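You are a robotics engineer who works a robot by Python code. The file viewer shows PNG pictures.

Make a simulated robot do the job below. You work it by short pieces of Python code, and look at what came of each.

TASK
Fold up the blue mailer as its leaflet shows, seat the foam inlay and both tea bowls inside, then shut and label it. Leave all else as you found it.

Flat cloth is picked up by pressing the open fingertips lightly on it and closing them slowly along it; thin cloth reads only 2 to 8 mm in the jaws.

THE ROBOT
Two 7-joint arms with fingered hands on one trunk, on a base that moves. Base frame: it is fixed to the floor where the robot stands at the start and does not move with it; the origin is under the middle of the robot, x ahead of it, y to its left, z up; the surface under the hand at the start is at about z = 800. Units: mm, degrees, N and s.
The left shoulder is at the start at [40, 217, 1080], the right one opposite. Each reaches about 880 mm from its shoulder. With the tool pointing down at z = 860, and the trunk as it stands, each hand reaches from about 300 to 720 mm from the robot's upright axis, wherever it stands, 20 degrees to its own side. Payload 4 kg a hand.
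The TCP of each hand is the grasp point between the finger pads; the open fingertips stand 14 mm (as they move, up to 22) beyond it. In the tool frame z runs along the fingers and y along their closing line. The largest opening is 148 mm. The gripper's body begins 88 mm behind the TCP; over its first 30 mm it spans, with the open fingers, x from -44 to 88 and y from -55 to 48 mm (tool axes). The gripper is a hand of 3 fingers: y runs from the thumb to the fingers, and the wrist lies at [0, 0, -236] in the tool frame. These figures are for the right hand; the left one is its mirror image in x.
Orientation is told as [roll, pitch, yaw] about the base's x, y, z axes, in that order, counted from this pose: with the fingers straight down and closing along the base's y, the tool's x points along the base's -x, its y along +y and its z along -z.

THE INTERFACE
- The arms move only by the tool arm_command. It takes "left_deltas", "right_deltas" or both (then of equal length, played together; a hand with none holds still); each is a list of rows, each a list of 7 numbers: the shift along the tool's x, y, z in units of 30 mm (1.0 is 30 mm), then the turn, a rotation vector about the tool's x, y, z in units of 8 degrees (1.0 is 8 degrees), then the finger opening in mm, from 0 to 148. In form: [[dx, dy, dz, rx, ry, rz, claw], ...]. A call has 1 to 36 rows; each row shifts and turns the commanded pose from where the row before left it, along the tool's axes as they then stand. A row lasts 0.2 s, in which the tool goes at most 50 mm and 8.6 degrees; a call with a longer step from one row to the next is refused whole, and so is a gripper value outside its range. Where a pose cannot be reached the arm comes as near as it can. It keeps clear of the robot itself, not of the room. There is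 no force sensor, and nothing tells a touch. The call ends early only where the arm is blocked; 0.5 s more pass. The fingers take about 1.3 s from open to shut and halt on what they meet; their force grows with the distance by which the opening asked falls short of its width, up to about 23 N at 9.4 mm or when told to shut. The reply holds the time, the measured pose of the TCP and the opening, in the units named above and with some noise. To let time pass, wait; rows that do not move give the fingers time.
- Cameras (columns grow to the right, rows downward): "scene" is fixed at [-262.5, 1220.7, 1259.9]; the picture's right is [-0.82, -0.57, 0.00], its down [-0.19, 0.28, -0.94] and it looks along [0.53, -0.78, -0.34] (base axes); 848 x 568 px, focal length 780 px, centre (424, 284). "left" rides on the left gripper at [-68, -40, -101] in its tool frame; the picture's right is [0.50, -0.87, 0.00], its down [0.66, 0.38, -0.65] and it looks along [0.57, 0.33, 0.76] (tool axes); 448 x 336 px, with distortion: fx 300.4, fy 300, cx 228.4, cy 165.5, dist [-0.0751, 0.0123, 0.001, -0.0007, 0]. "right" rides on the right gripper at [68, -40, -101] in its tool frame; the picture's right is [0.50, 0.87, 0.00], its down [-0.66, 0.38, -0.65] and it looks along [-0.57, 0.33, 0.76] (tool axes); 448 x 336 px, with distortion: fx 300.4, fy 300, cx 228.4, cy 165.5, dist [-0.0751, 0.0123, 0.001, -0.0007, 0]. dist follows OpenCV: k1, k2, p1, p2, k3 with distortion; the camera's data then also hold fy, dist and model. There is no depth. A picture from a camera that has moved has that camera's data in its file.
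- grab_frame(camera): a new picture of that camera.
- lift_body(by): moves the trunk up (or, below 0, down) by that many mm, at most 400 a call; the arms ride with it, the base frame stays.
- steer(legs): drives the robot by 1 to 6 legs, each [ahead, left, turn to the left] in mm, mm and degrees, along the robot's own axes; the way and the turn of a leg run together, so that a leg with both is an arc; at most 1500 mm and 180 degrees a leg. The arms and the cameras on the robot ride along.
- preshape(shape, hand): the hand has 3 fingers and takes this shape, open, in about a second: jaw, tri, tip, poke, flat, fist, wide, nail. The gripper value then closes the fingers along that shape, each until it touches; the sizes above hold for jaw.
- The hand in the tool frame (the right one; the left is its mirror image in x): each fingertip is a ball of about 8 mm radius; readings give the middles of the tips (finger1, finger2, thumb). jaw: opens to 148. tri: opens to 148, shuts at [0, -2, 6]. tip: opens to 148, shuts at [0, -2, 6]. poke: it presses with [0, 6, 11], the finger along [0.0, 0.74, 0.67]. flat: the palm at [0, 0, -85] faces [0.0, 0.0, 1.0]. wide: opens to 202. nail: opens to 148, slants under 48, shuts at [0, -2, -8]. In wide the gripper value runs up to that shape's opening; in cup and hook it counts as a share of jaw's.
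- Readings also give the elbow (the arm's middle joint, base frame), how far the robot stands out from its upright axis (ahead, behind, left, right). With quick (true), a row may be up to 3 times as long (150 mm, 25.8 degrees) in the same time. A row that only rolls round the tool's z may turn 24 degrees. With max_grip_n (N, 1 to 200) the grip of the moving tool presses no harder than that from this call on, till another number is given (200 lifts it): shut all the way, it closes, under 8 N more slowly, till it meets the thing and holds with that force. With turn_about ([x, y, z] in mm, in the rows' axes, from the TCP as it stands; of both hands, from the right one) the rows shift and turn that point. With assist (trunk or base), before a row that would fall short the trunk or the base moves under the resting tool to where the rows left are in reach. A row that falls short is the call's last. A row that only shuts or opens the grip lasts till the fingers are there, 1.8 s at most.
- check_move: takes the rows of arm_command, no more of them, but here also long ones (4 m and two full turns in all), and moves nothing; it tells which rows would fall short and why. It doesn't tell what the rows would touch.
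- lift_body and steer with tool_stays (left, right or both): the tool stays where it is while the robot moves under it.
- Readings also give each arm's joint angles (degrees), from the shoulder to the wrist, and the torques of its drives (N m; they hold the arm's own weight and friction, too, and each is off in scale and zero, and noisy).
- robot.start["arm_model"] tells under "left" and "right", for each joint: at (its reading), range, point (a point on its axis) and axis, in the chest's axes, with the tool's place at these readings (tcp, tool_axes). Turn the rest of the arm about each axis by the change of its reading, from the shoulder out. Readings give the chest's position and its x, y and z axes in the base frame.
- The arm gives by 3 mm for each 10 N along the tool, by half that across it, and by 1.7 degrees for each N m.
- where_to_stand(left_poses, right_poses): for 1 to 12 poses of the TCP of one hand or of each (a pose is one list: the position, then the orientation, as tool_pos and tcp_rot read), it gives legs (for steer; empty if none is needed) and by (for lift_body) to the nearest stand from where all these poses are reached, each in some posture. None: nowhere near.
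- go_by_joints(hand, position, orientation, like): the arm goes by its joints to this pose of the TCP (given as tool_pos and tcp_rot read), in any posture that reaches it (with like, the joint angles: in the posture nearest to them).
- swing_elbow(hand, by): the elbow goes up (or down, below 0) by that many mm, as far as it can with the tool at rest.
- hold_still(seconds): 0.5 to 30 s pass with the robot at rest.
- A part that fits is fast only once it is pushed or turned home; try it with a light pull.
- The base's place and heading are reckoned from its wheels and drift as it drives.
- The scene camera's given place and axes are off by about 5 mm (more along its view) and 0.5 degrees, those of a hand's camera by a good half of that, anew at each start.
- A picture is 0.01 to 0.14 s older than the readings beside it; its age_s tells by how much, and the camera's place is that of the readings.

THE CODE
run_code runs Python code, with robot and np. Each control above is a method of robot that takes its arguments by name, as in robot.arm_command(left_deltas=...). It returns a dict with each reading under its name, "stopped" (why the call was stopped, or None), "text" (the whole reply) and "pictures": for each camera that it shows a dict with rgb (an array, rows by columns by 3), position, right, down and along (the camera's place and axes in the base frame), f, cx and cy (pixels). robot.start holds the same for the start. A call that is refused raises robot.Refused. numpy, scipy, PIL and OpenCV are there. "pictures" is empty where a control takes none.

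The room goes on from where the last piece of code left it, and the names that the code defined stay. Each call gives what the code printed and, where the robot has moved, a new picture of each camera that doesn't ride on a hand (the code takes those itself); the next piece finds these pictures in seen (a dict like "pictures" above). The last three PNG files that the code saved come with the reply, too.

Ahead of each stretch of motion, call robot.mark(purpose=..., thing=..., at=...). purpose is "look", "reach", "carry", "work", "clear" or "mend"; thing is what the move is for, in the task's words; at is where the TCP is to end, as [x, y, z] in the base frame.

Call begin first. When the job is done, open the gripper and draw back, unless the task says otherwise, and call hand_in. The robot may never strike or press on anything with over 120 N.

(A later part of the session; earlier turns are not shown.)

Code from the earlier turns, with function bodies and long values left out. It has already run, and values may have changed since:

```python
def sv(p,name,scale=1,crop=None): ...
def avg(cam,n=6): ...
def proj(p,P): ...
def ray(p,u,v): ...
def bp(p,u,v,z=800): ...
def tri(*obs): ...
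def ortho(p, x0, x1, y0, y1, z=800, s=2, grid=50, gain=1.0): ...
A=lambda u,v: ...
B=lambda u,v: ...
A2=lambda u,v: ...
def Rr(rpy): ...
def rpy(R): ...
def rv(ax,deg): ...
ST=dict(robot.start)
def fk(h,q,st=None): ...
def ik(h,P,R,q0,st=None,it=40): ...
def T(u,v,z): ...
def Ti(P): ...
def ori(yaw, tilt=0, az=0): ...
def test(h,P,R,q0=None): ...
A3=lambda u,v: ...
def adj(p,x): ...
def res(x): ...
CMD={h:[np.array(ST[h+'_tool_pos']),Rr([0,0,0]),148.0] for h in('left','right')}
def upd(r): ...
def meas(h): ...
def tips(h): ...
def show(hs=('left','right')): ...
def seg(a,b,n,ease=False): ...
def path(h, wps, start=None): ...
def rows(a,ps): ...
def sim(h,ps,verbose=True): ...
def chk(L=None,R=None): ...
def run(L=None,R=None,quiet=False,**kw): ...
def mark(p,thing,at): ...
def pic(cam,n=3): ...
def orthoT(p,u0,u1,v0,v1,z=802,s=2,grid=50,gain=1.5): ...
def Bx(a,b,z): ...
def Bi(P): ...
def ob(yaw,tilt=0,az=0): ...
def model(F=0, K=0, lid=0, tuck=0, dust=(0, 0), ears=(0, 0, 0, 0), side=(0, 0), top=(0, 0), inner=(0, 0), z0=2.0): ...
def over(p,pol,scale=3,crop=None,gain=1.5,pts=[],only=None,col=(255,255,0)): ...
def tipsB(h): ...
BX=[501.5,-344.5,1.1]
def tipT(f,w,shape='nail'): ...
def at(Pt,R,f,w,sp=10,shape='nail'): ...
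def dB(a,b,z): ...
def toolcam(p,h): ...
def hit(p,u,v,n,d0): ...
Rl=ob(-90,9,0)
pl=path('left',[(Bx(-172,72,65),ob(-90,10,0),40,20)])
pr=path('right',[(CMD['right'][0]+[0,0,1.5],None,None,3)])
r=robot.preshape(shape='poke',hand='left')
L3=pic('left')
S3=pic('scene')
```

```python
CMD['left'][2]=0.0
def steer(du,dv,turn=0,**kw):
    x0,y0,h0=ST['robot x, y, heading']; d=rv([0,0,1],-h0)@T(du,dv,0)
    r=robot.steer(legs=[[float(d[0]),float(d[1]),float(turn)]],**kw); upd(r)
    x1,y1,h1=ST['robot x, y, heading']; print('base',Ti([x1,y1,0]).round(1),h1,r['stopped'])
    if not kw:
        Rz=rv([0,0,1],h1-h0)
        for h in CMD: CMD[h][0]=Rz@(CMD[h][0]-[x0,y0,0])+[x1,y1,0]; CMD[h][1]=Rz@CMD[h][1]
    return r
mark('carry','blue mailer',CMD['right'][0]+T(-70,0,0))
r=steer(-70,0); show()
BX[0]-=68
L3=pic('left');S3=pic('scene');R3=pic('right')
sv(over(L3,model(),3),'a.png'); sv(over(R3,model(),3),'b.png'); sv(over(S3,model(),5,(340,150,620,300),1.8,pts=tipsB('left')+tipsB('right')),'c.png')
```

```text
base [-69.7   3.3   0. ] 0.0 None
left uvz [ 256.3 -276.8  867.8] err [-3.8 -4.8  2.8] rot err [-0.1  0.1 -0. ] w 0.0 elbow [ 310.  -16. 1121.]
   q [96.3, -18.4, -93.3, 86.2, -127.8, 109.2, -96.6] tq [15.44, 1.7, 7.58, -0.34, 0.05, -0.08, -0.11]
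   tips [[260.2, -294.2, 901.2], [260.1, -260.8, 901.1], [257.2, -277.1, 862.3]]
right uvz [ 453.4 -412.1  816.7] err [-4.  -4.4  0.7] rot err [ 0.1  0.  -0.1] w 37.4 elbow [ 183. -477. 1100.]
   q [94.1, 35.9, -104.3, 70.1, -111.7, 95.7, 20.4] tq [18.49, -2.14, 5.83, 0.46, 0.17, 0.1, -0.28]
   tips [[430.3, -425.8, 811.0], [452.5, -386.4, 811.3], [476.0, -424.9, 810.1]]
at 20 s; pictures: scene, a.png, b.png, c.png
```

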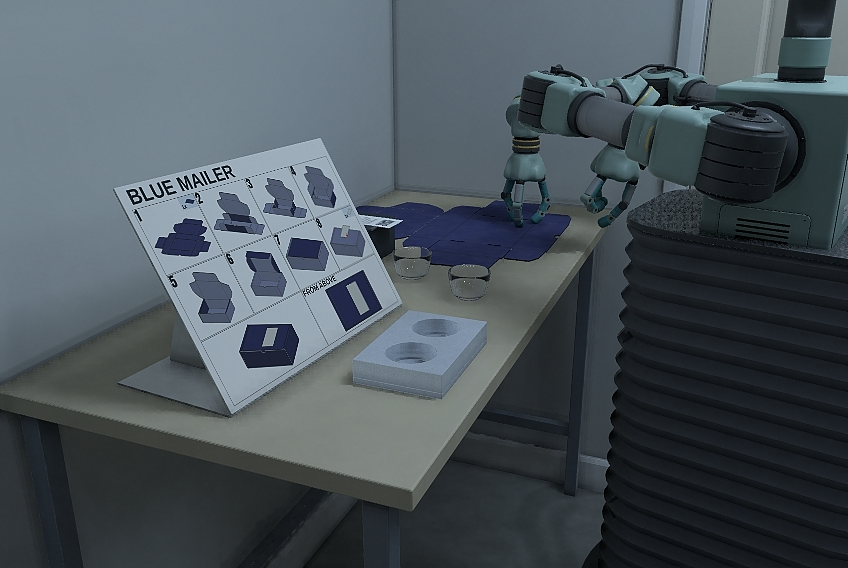

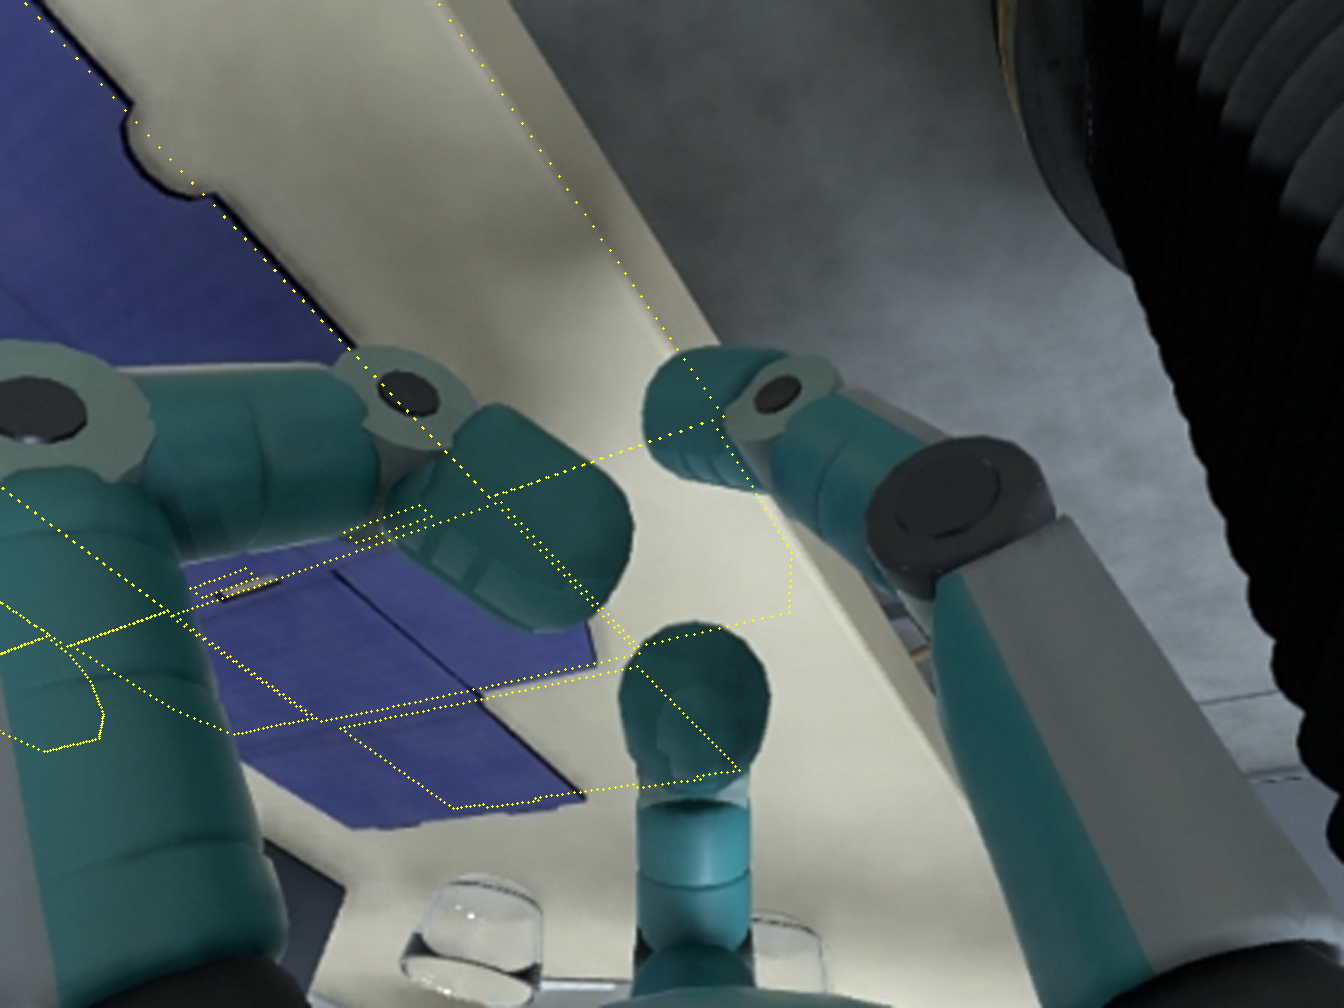

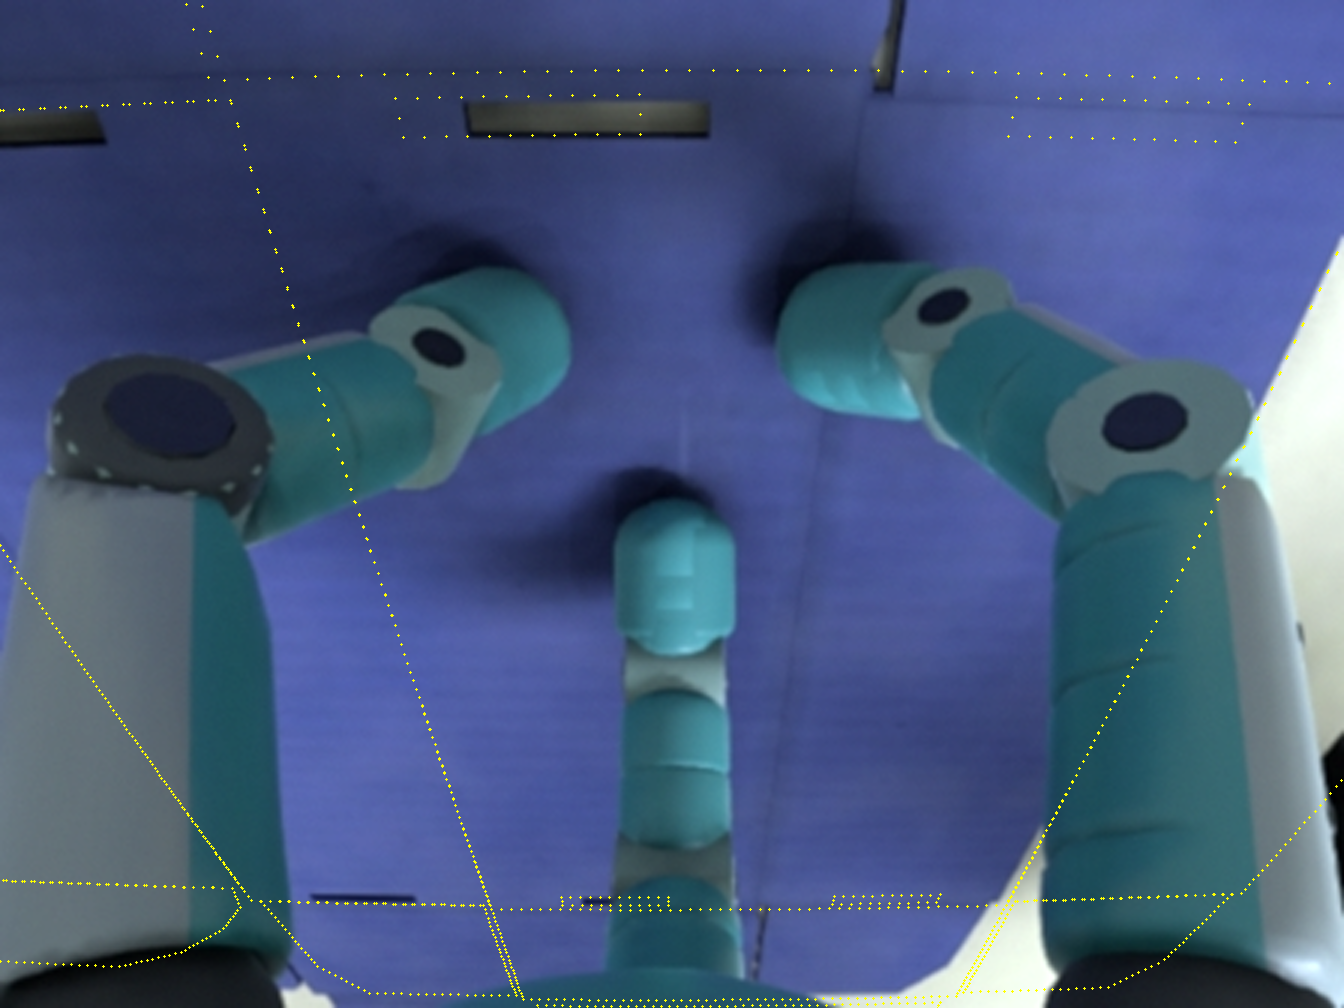

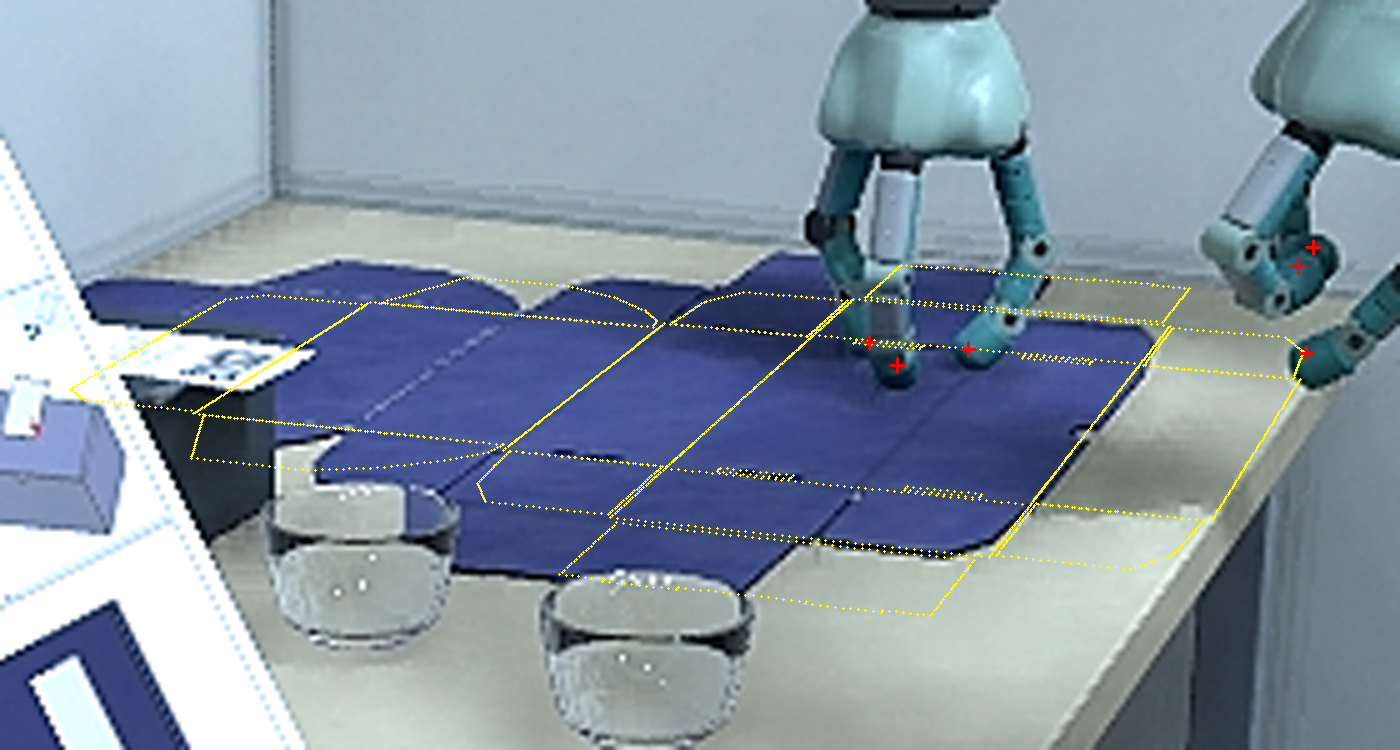

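```python
BX[0]+=68
# re-base the commanded poses on the readings after the drive
CMD['left'][0]=meas('left')[0].copy()
CMD['right'][0]=np.r_[meas('right')[0][:2],CMD['right'][0][2]]
p0=CMD['right'][0]
mark('carry','blue mailer',p0+T(-25,0,-3.5))
r=run(R=path('right',[(p0+[0,0,-3.5],None,None,2),(p0+T(-25,0,-3.5),None,None,6)]))
R4=pic('right'); sv(over(R4,model(),3),'b.png')
```

```text
>> ["right joints allow a turn about the tool's z of: [170.0, -200.0]"]
right uvz [ 430.9 -411.2  817.9] err [2.5 0.9 5.4] rot err [ 0.  -0.1 -0. ] w 36.3 elbow [ 163. -494. 1102.]
   q [94.6, 39.8, -104.1, 77.8, -113.0, 95.1, 24.4] tq [14.97, -2.2, 4.53, 0.17, 0.43, 0.87, -0.37]
   tips [[409.9, -423.3, 813.1], [429.9, -385.6, 812.4], [453.6, -424.0, 811.3]]
at 22 s; pictures: scene, b.png
```

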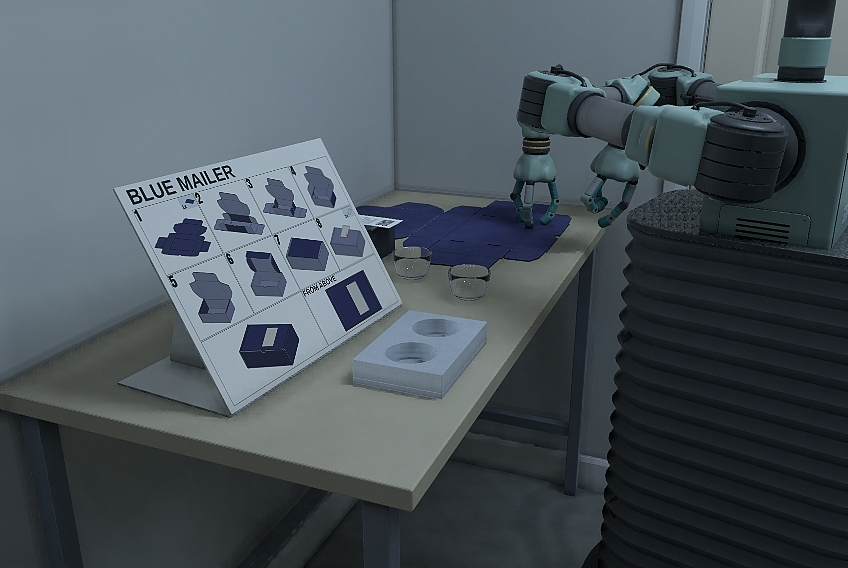

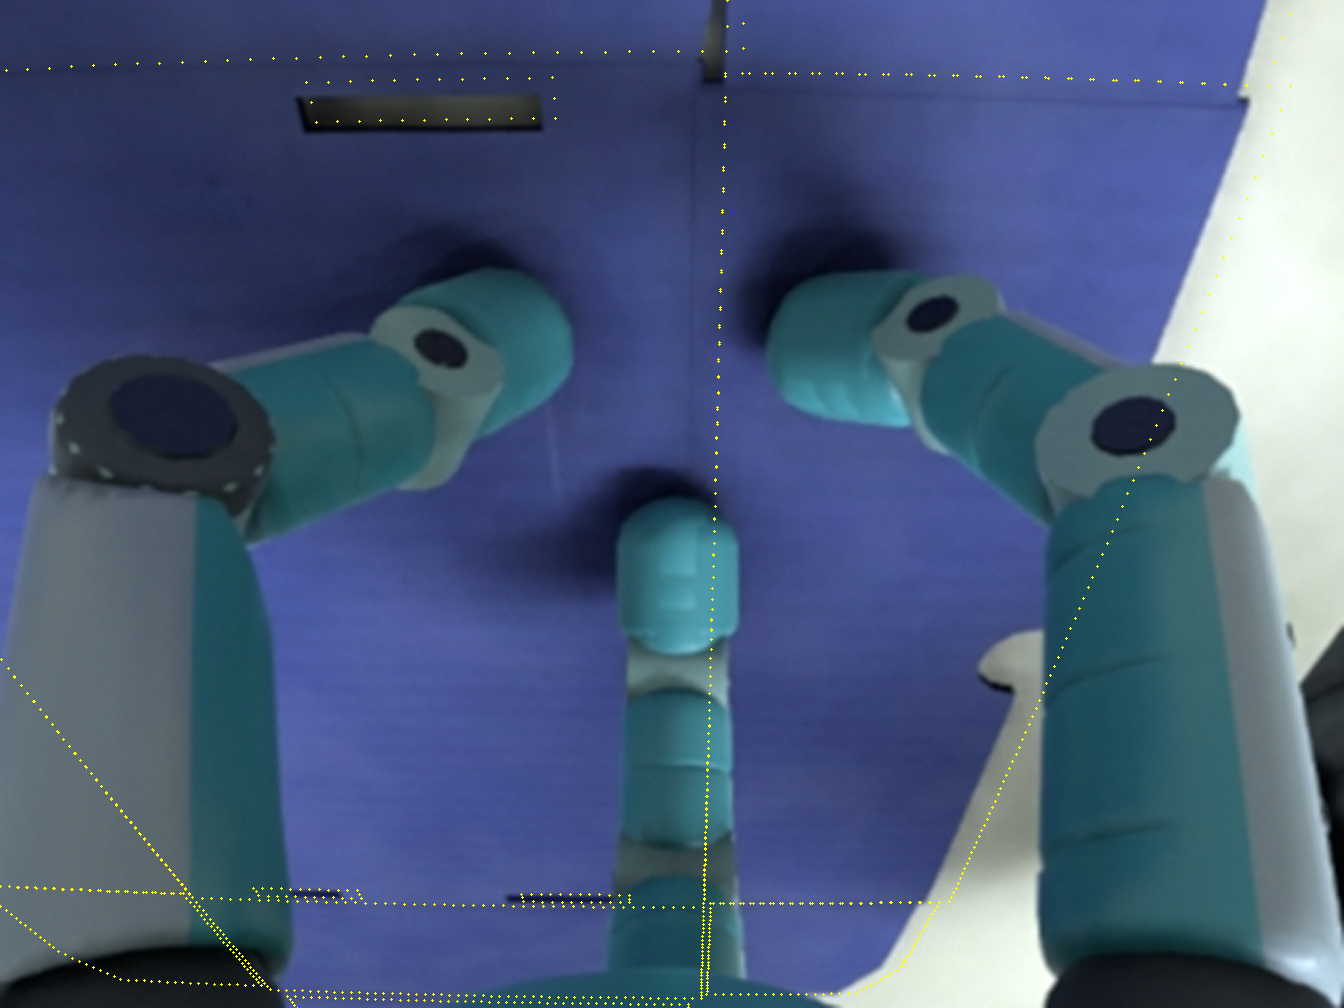

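```python
BX=[504.0,-345.0,0.0]
p0=CMD['right'][0]
pr=path('right',[(np.r_[p0[:2],832],None,None,10),(Bx(-16,-10,34),ob(90),148,16),(Bx(-16,-10,34),None,None,16),(Bx(-16,-10,20),None,None,7),(Bx(-16,-10,13.5),None,None,3),(Bx(-41,-10,13.5),None,None,6)])
chk(R=pr)
mark('carry','blue mailer',pr[-1][0])
r=run(R=pr)
R4=pic('right'); sv(over(R4,model(),3),'b.png'); sv(over(pic('scene'),model(),5,(340,150,620,300),1.8,pts=tipsB('left')+tipsB('right')),'c.png')
```

```text
right 19 rows; ik err 0.1 elbow v -494.0 -428.0 z 1097.0 end [ 206. -451. 1101.] q [  94.   30. -106.   71. -110.   94.   -1.]
   every row is in reach
>> ["right joints allow a turn about the tool's z of: [180.0, -170.0]"]
right uvz [ 463.3 -354.4  815.7] err [0.3 0.6 2.2] rot err [ 0.   0.1 -0.1] w 146.4 elbow [ 204. -450. 1105.]
   q [94.8, 30.7, -105.7, 72.4, -110.3, 94.1, -0.7] tq [18.92, -1.04, 6.78, 0.16, 0.23, 0.28, -0.24]
   tips [[422.1, -425.7, 811.1], [422.1, -282.5, 810.1], [545.5, -354.6, 809.7]]
at 27 s; pictures: scene, b.png, c.png
```

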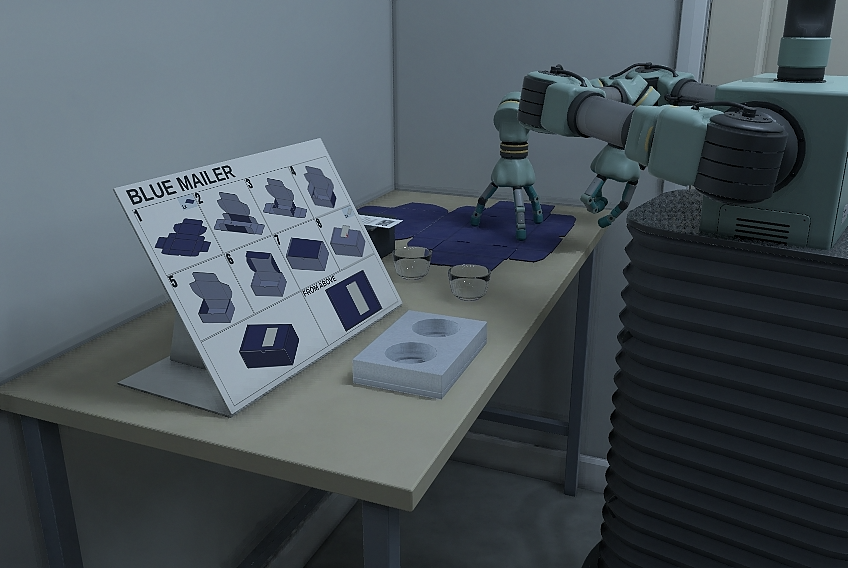

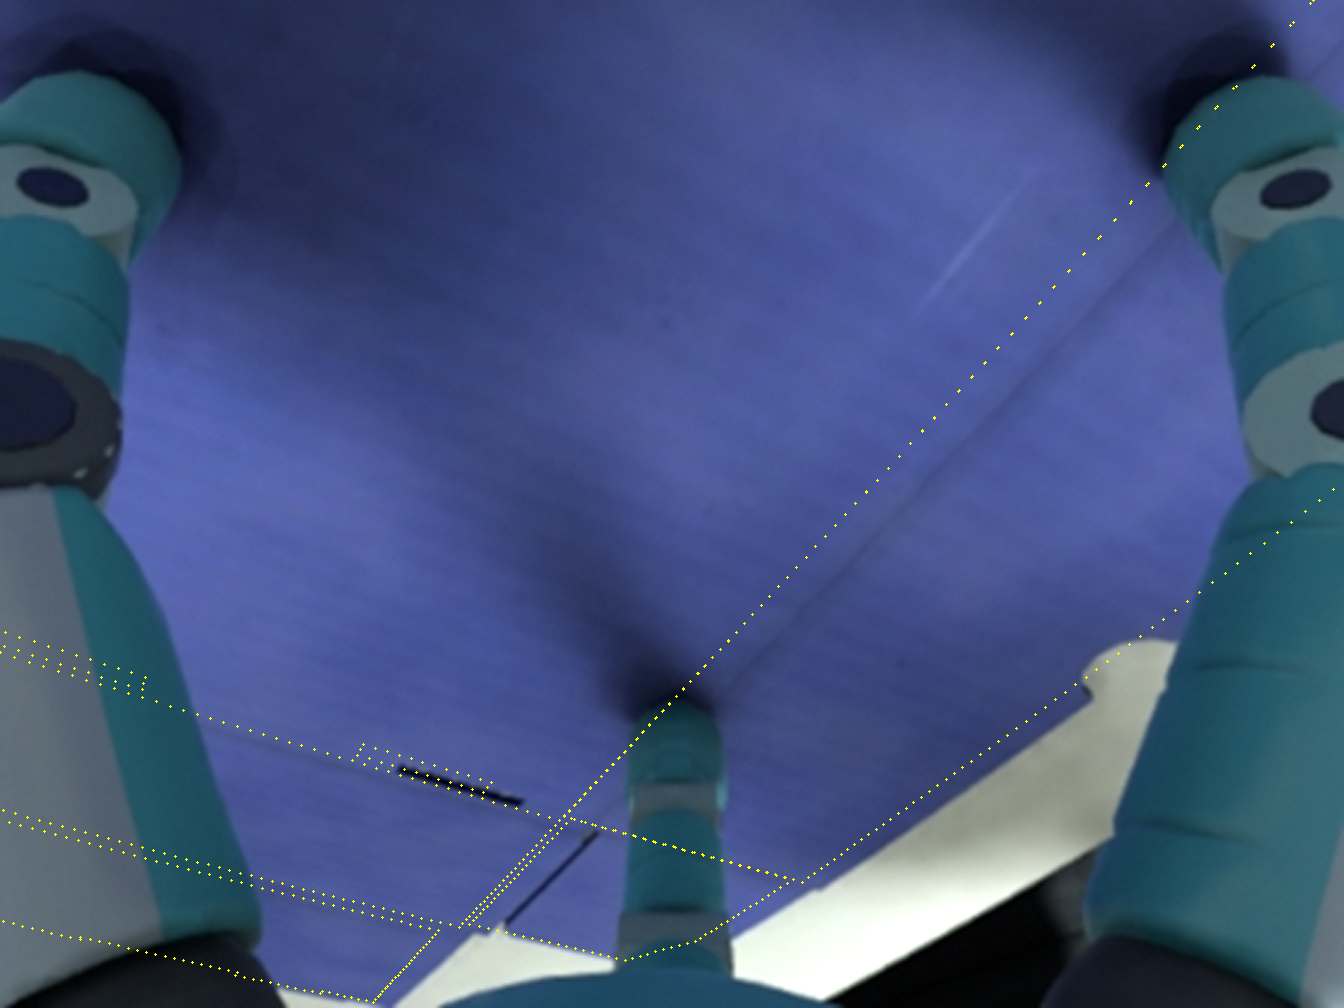

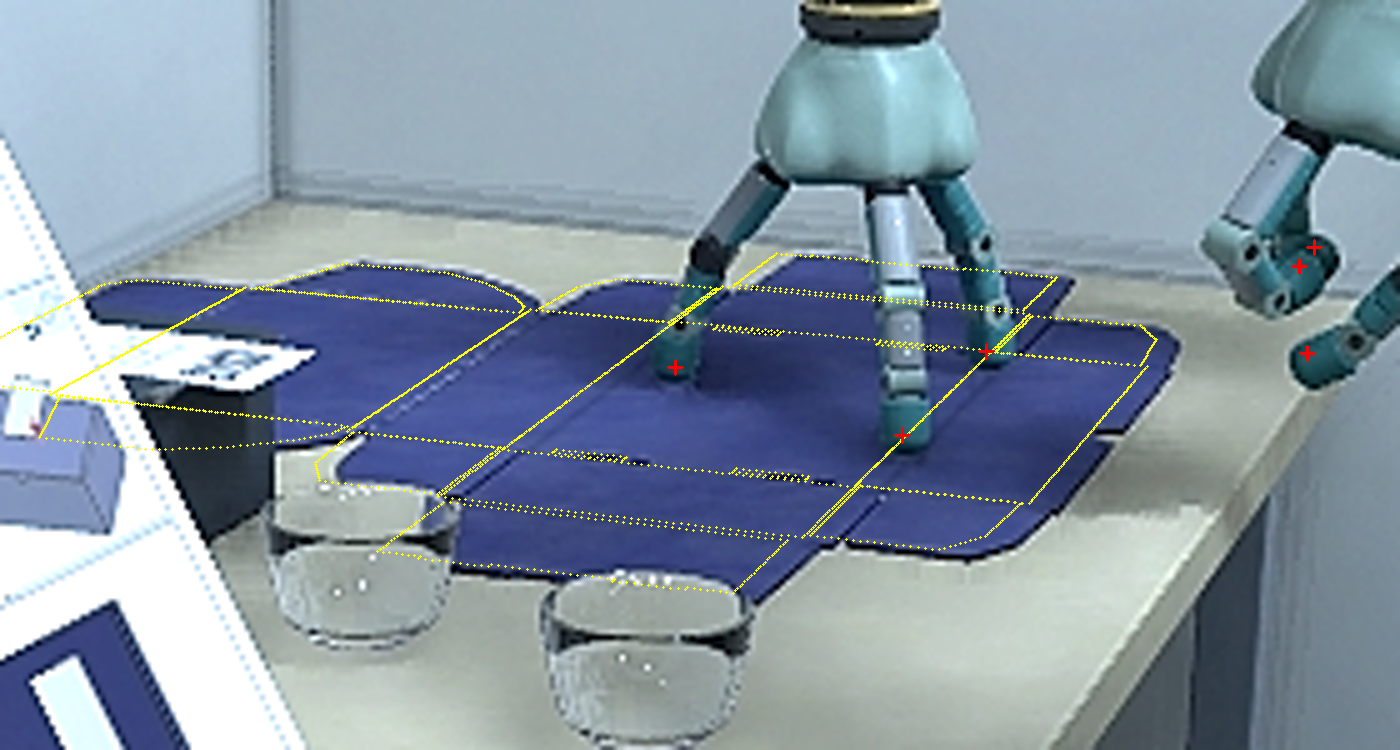

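```python
p0=CMD['right'][0]
pr=path('right',[(p0+T(0,0,-2.5),None,None,3),(p0+T(-40,0,-2.5),None,None,6)])
mark('carry','blue mailer',pr[-1][0])
r=run(R=pr)
BX=[493.0-40,-345.0,0.0]
R4=pic('right'); sv(over(R4,model(),3),'b.png'); sv(over(pic('scene'),model(),5,(340,150,620,300),1.8,pts=tipsB('left')+tipsB('right')),'c.png')
```

```text
>> ["right joints allow a turn about the tool's z of: [190.0, -180.0]"]
right uvz [ 422.8 -352.6  814.7] err [-0.2  2.4  3.7] rot err [ 0.1 -0.1 -0.1] w 147.9 elbow [ 177. -479. 1112.]
   q [95.6, 36.7, -105.6, 85.1, -112.5, 93.2, 6.5] tq [17.05, -0.59, 5.44, 0.9, 0.42, 0.73, -0.24]
   tips [[382.4, -423.3, 808.0], [382.2, -281.6, 808.4], [503.9, -353.0, 809.3]]
at 29 s; pictures: scene, b.png, c.png
```

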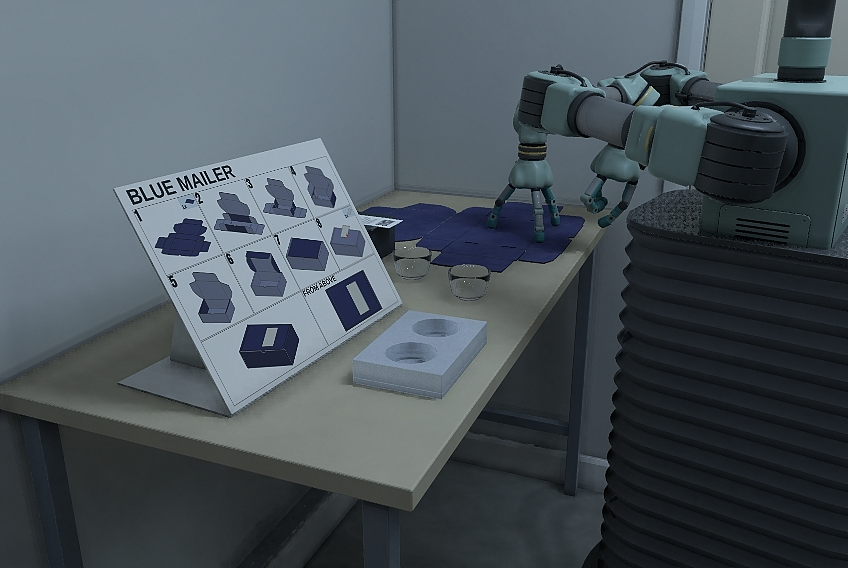

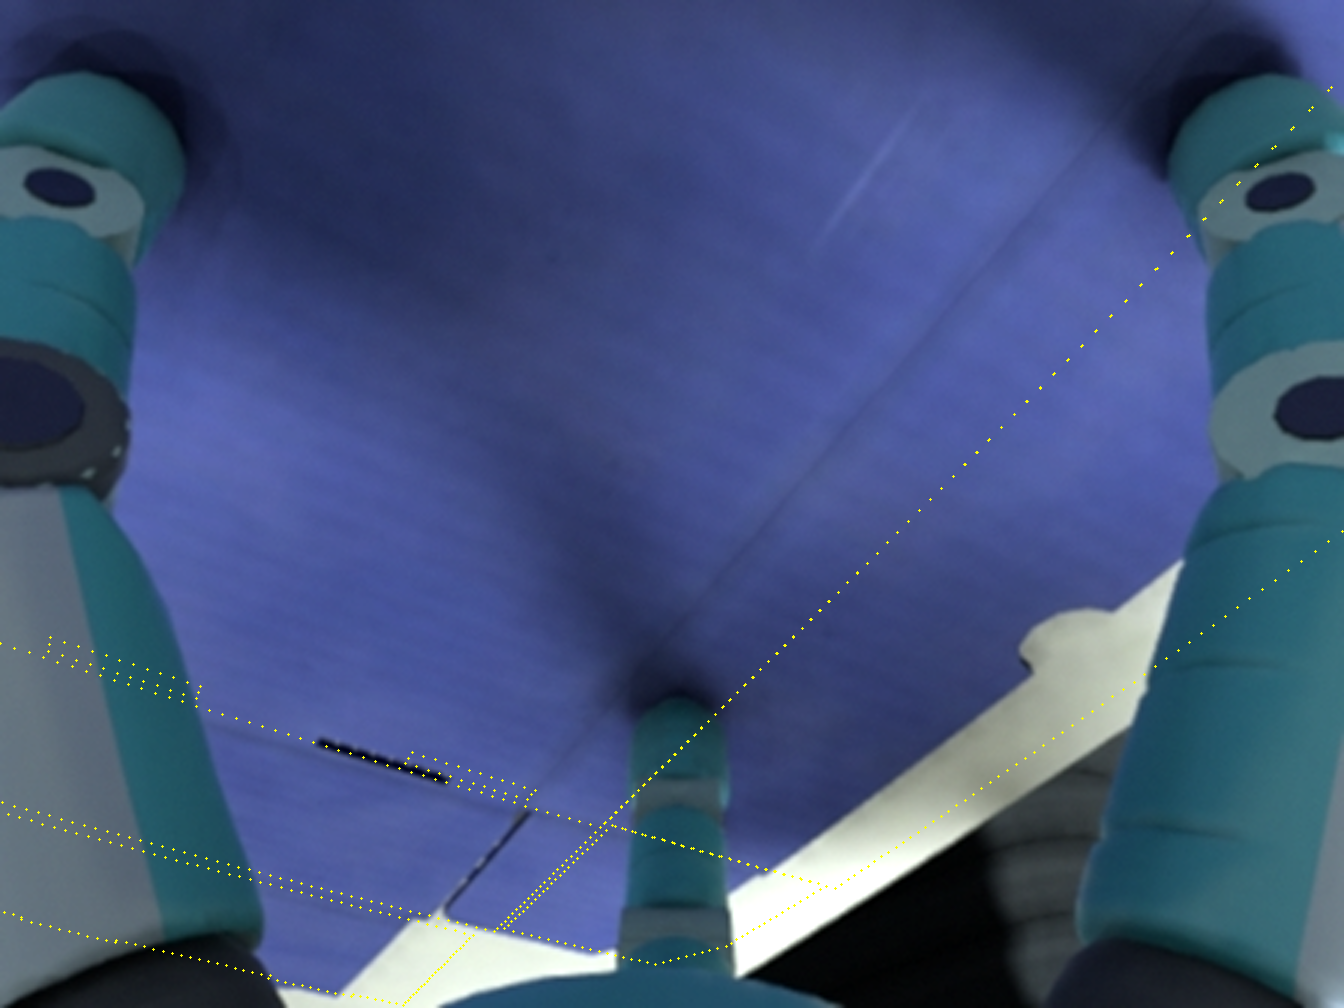

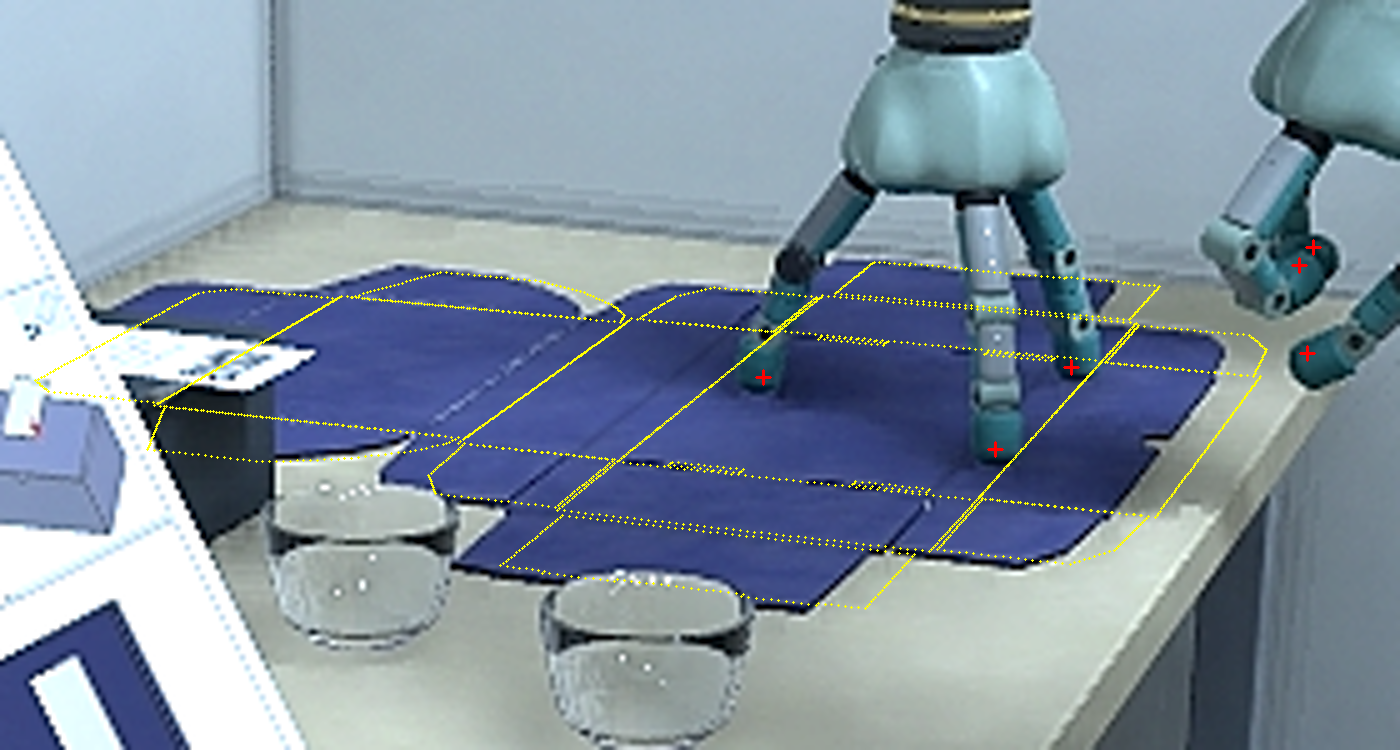

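```python
mark('reach','blue mailer',Bx(20,-10,10))
r=run(R=path('right',[(CMD['right'][0]+T(8,0,12),None,None,8)]),quiet=True)
r=robot.preshape(shape='wide',hand='right'); upd(r); print(ST['right_fingertips'],ST['right_width']); CMD['right'][2]=202.0
BX=[473.5,-345.0,0.0]
R4=pic('right'); sv(over(R4,model(),3),'b.png'); sv(over(pic('scene'),model(),5,(340,150,620,300),1.8,pts=tipsB('left')+tipsB('right')),'c.png')
```

```text
>> ["right joints allow a turn about the tool's z of: [190.0, -180.0]"]
[[94.5, 55.1, -11.0], [-94.1, 54.7, -10.4], [0.0, -107.8, -13.2]] 199.7
at 31 s; pictures: scene, b.png, c.png
```

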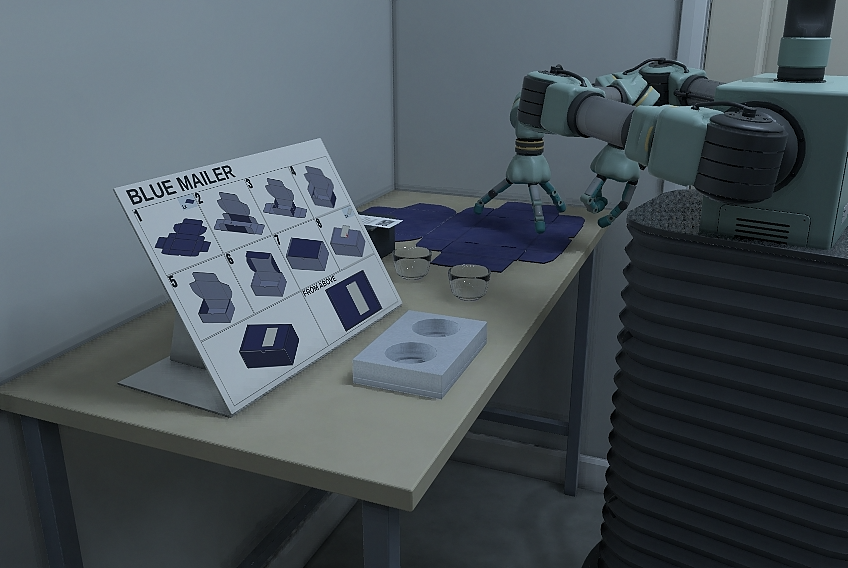

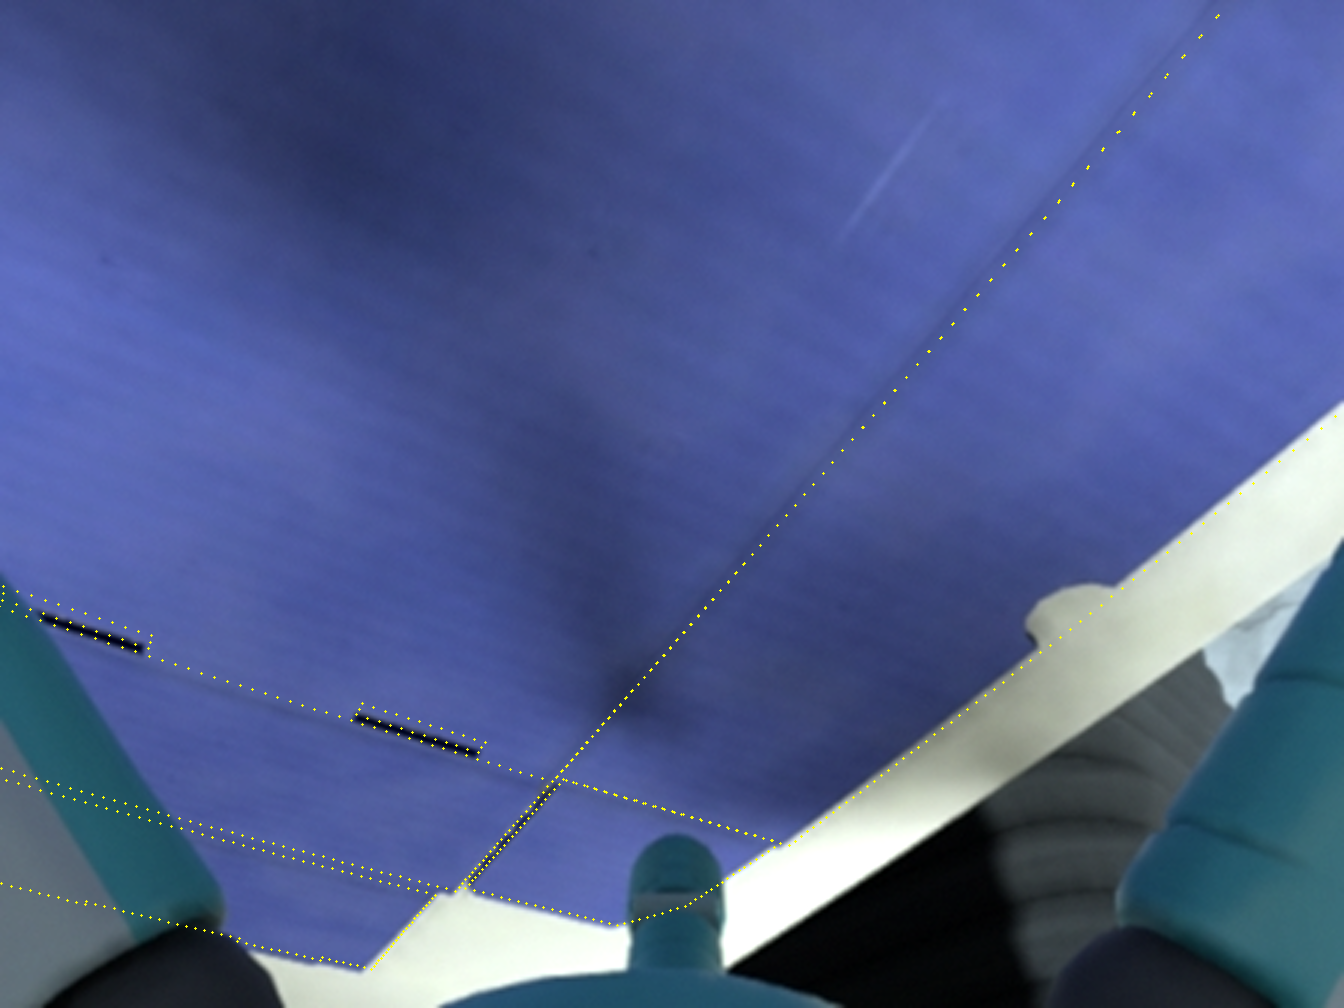

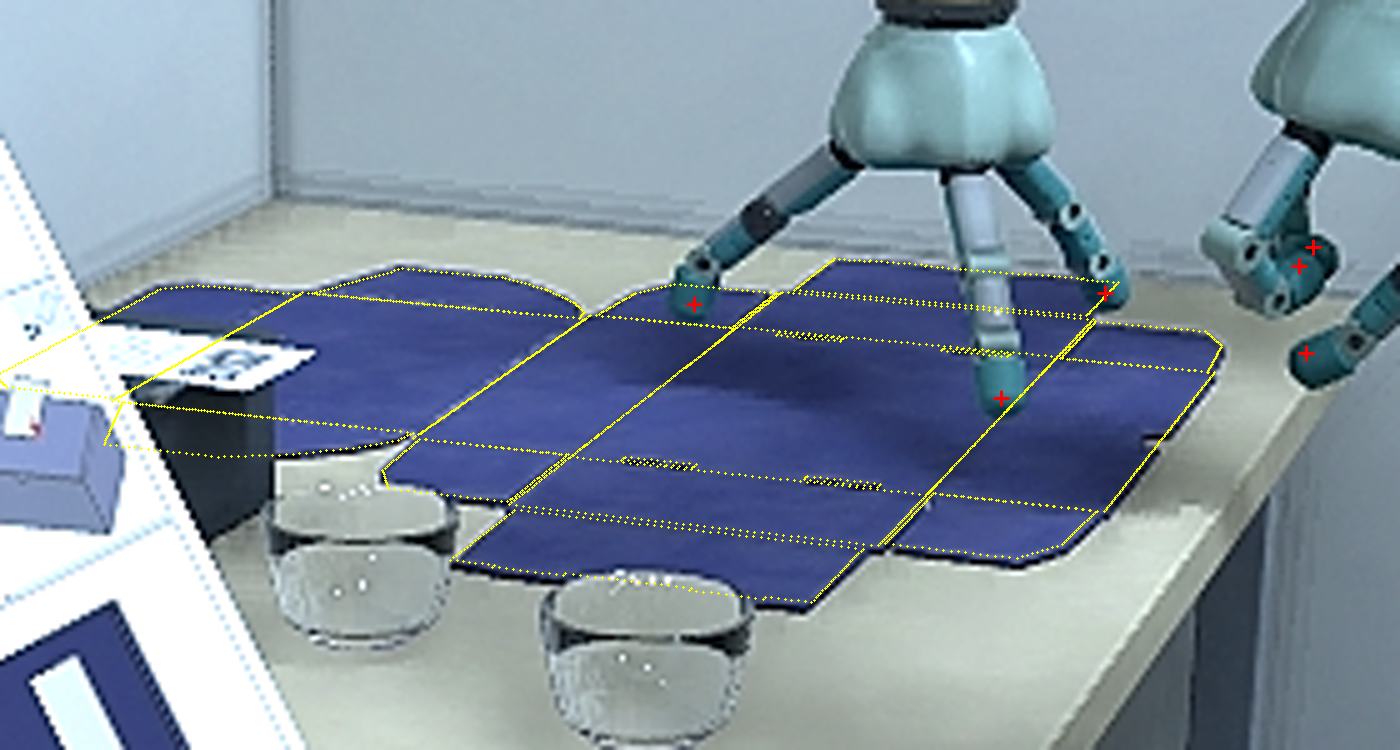

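```python
pr=path('right',[(Bx(5,-10,5),None,None,14),(Bx(5,-10,-4.5),None,None,4),(Bx(5,-10,-4.5),None,None,4),(Bx(-3,-10,-4.5),None,None,8),(Bx(-63,-10,-4.5),None,None,12)])
mark('carry','blue mailer',pr[-1][0])
r=run(R=pr); print(ST['right_fingertips'])
BX=[473.5-68,-345.0,0.0]
R4=pic('right'); sv(over(R4,model(),3),'b.png'); sv(over(pic('scene'),model(),5,(380,150,660,300),1.8,pts=tipsB('left')+tipsB('right')),'c.png')
```

```text
>> ["right joints allow a turn about the tool's z of: [190.0, -180.0]"]
right uvz [ 410.7 -353.5  797.3] err [0.2 1.5 1.8] rot err [ 0.1  0.1 -0.3] w 200.8 elbow [ 170. -487. 1101.]
   q [93.9, 38.4, -105.8, 88.6, -113.8, 91.6, 9.3] tq [18.52, -1.93, 6.5, -0.09, 0.29, 0.44, -0.33]
   tips [[355.3, -448.7, 809.2], [356.8, -258.6, 809.4], [520.0, -353.7, 810.9]]
[[95.4, 54.9, -12.0], [-94.7, 54.4, -11.8], [-0.4, -109.3, -13.8]]
at 35 s; pictures: scene, b.png, c.png
```

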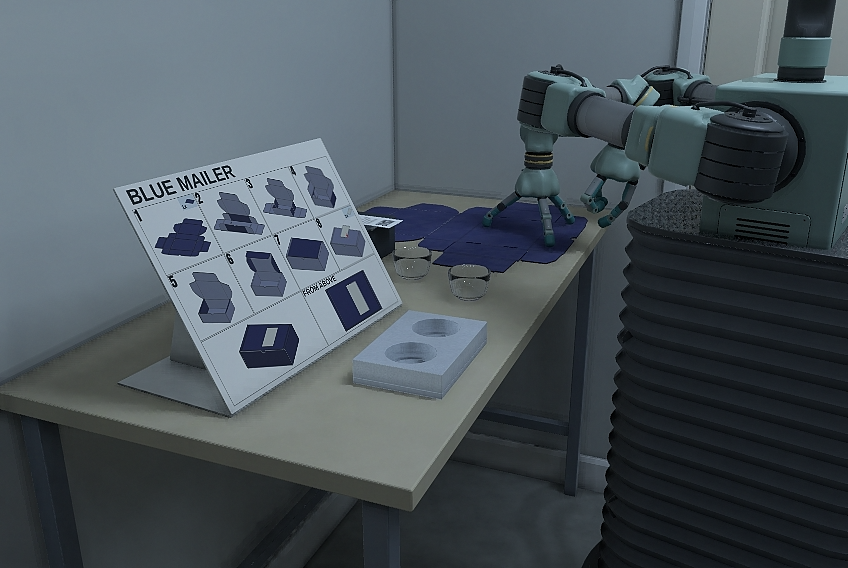

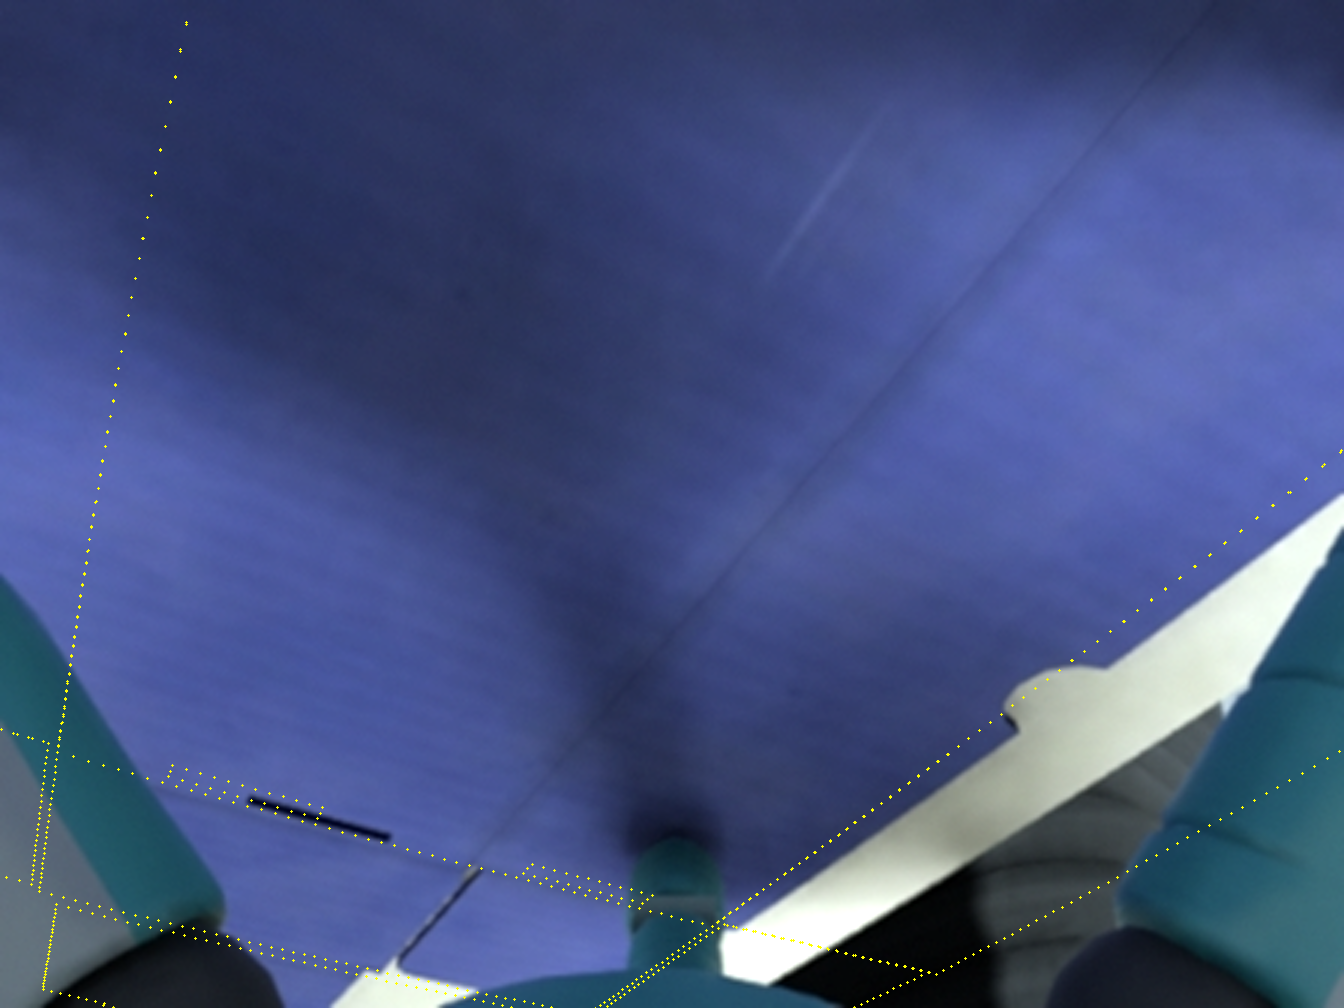

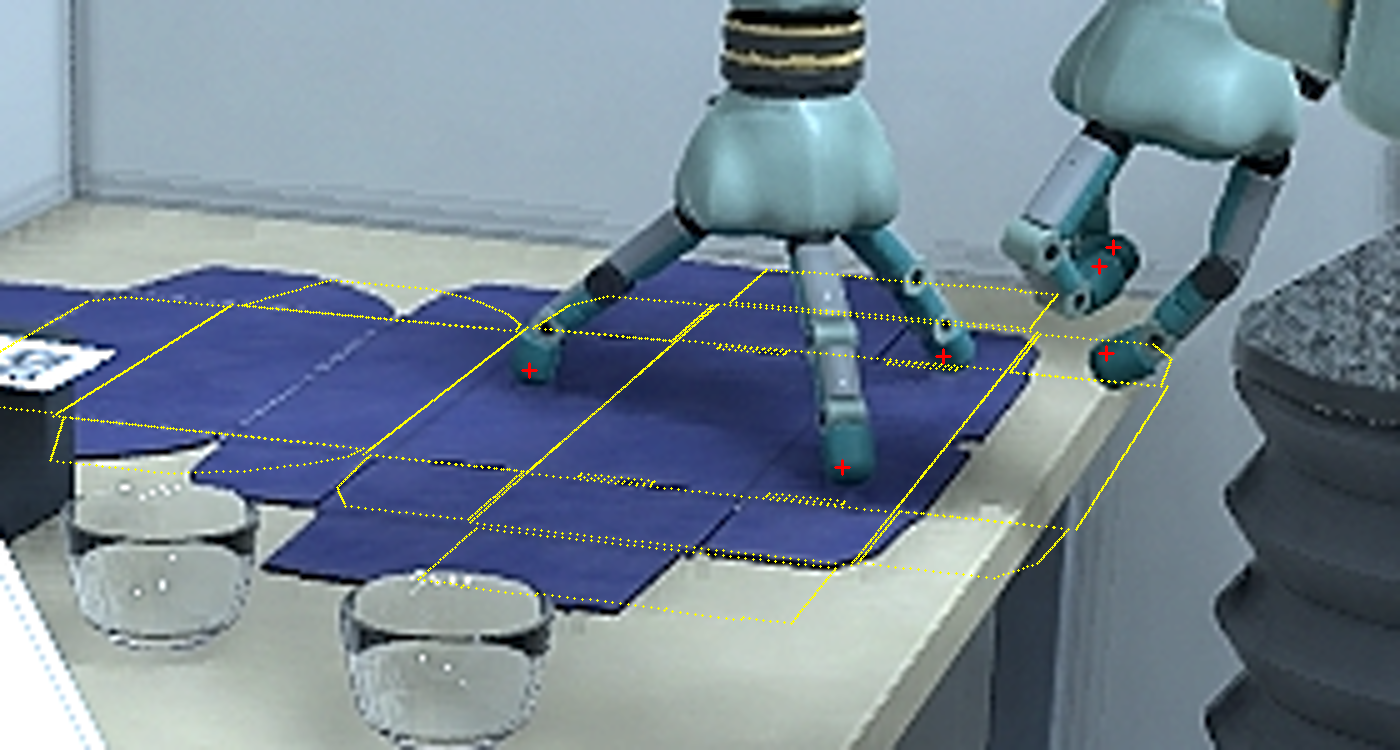

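```python
BX=[467.0,-345.0,0.0]
def slotpos(p,guess):
    pass
p0=CMD['right'][0]
pr=path('right',[(p0+T(0,0,-6),None,None,3),(p0+T(-18,0,-6),None,None,3)])
mark('carry','blue mailer',pr[-1][0])
r=run(R=pr); print(ST['right_fingertips'])
BX=[467.0-18,-345.0,0.0]
R4=pic('right'); sv(over(R4,model(),3),'b.png'); sv(over(pic('scene'),model(),5,(380,150,660,300),1.8,pts=tipsB('left')+tipsB('right')),'c.png')
```

```text
>> ["right joints allow a turn about the tool's z of: [190.0, -180.0]"]
right uvz [ 396.1 -354.2  796.2] err [3.6 0.8 6.7] rot err [ 0.2  0.1 -0.4] w 201.9 elbow [ 161. -496. 1097.]
   q [93.9, 40.4, -105.8, 92.3, -114.6, 91.4, 11.4] tq [13.33, -1.12, 3.82, 1.05, 0.54, 0.7, -0.4]
   tips [[338.6, -449.2, 808.5], [341.2, -258.9, 808.5], [505.4, -354.6, 809.8]]
[[95.4, 56.8, -12.5], [-94.9, 55.6, -11.9], [-0.4, -109.3, -13.8]]
at 37 s; pictures: scene, b.png, c.png
```

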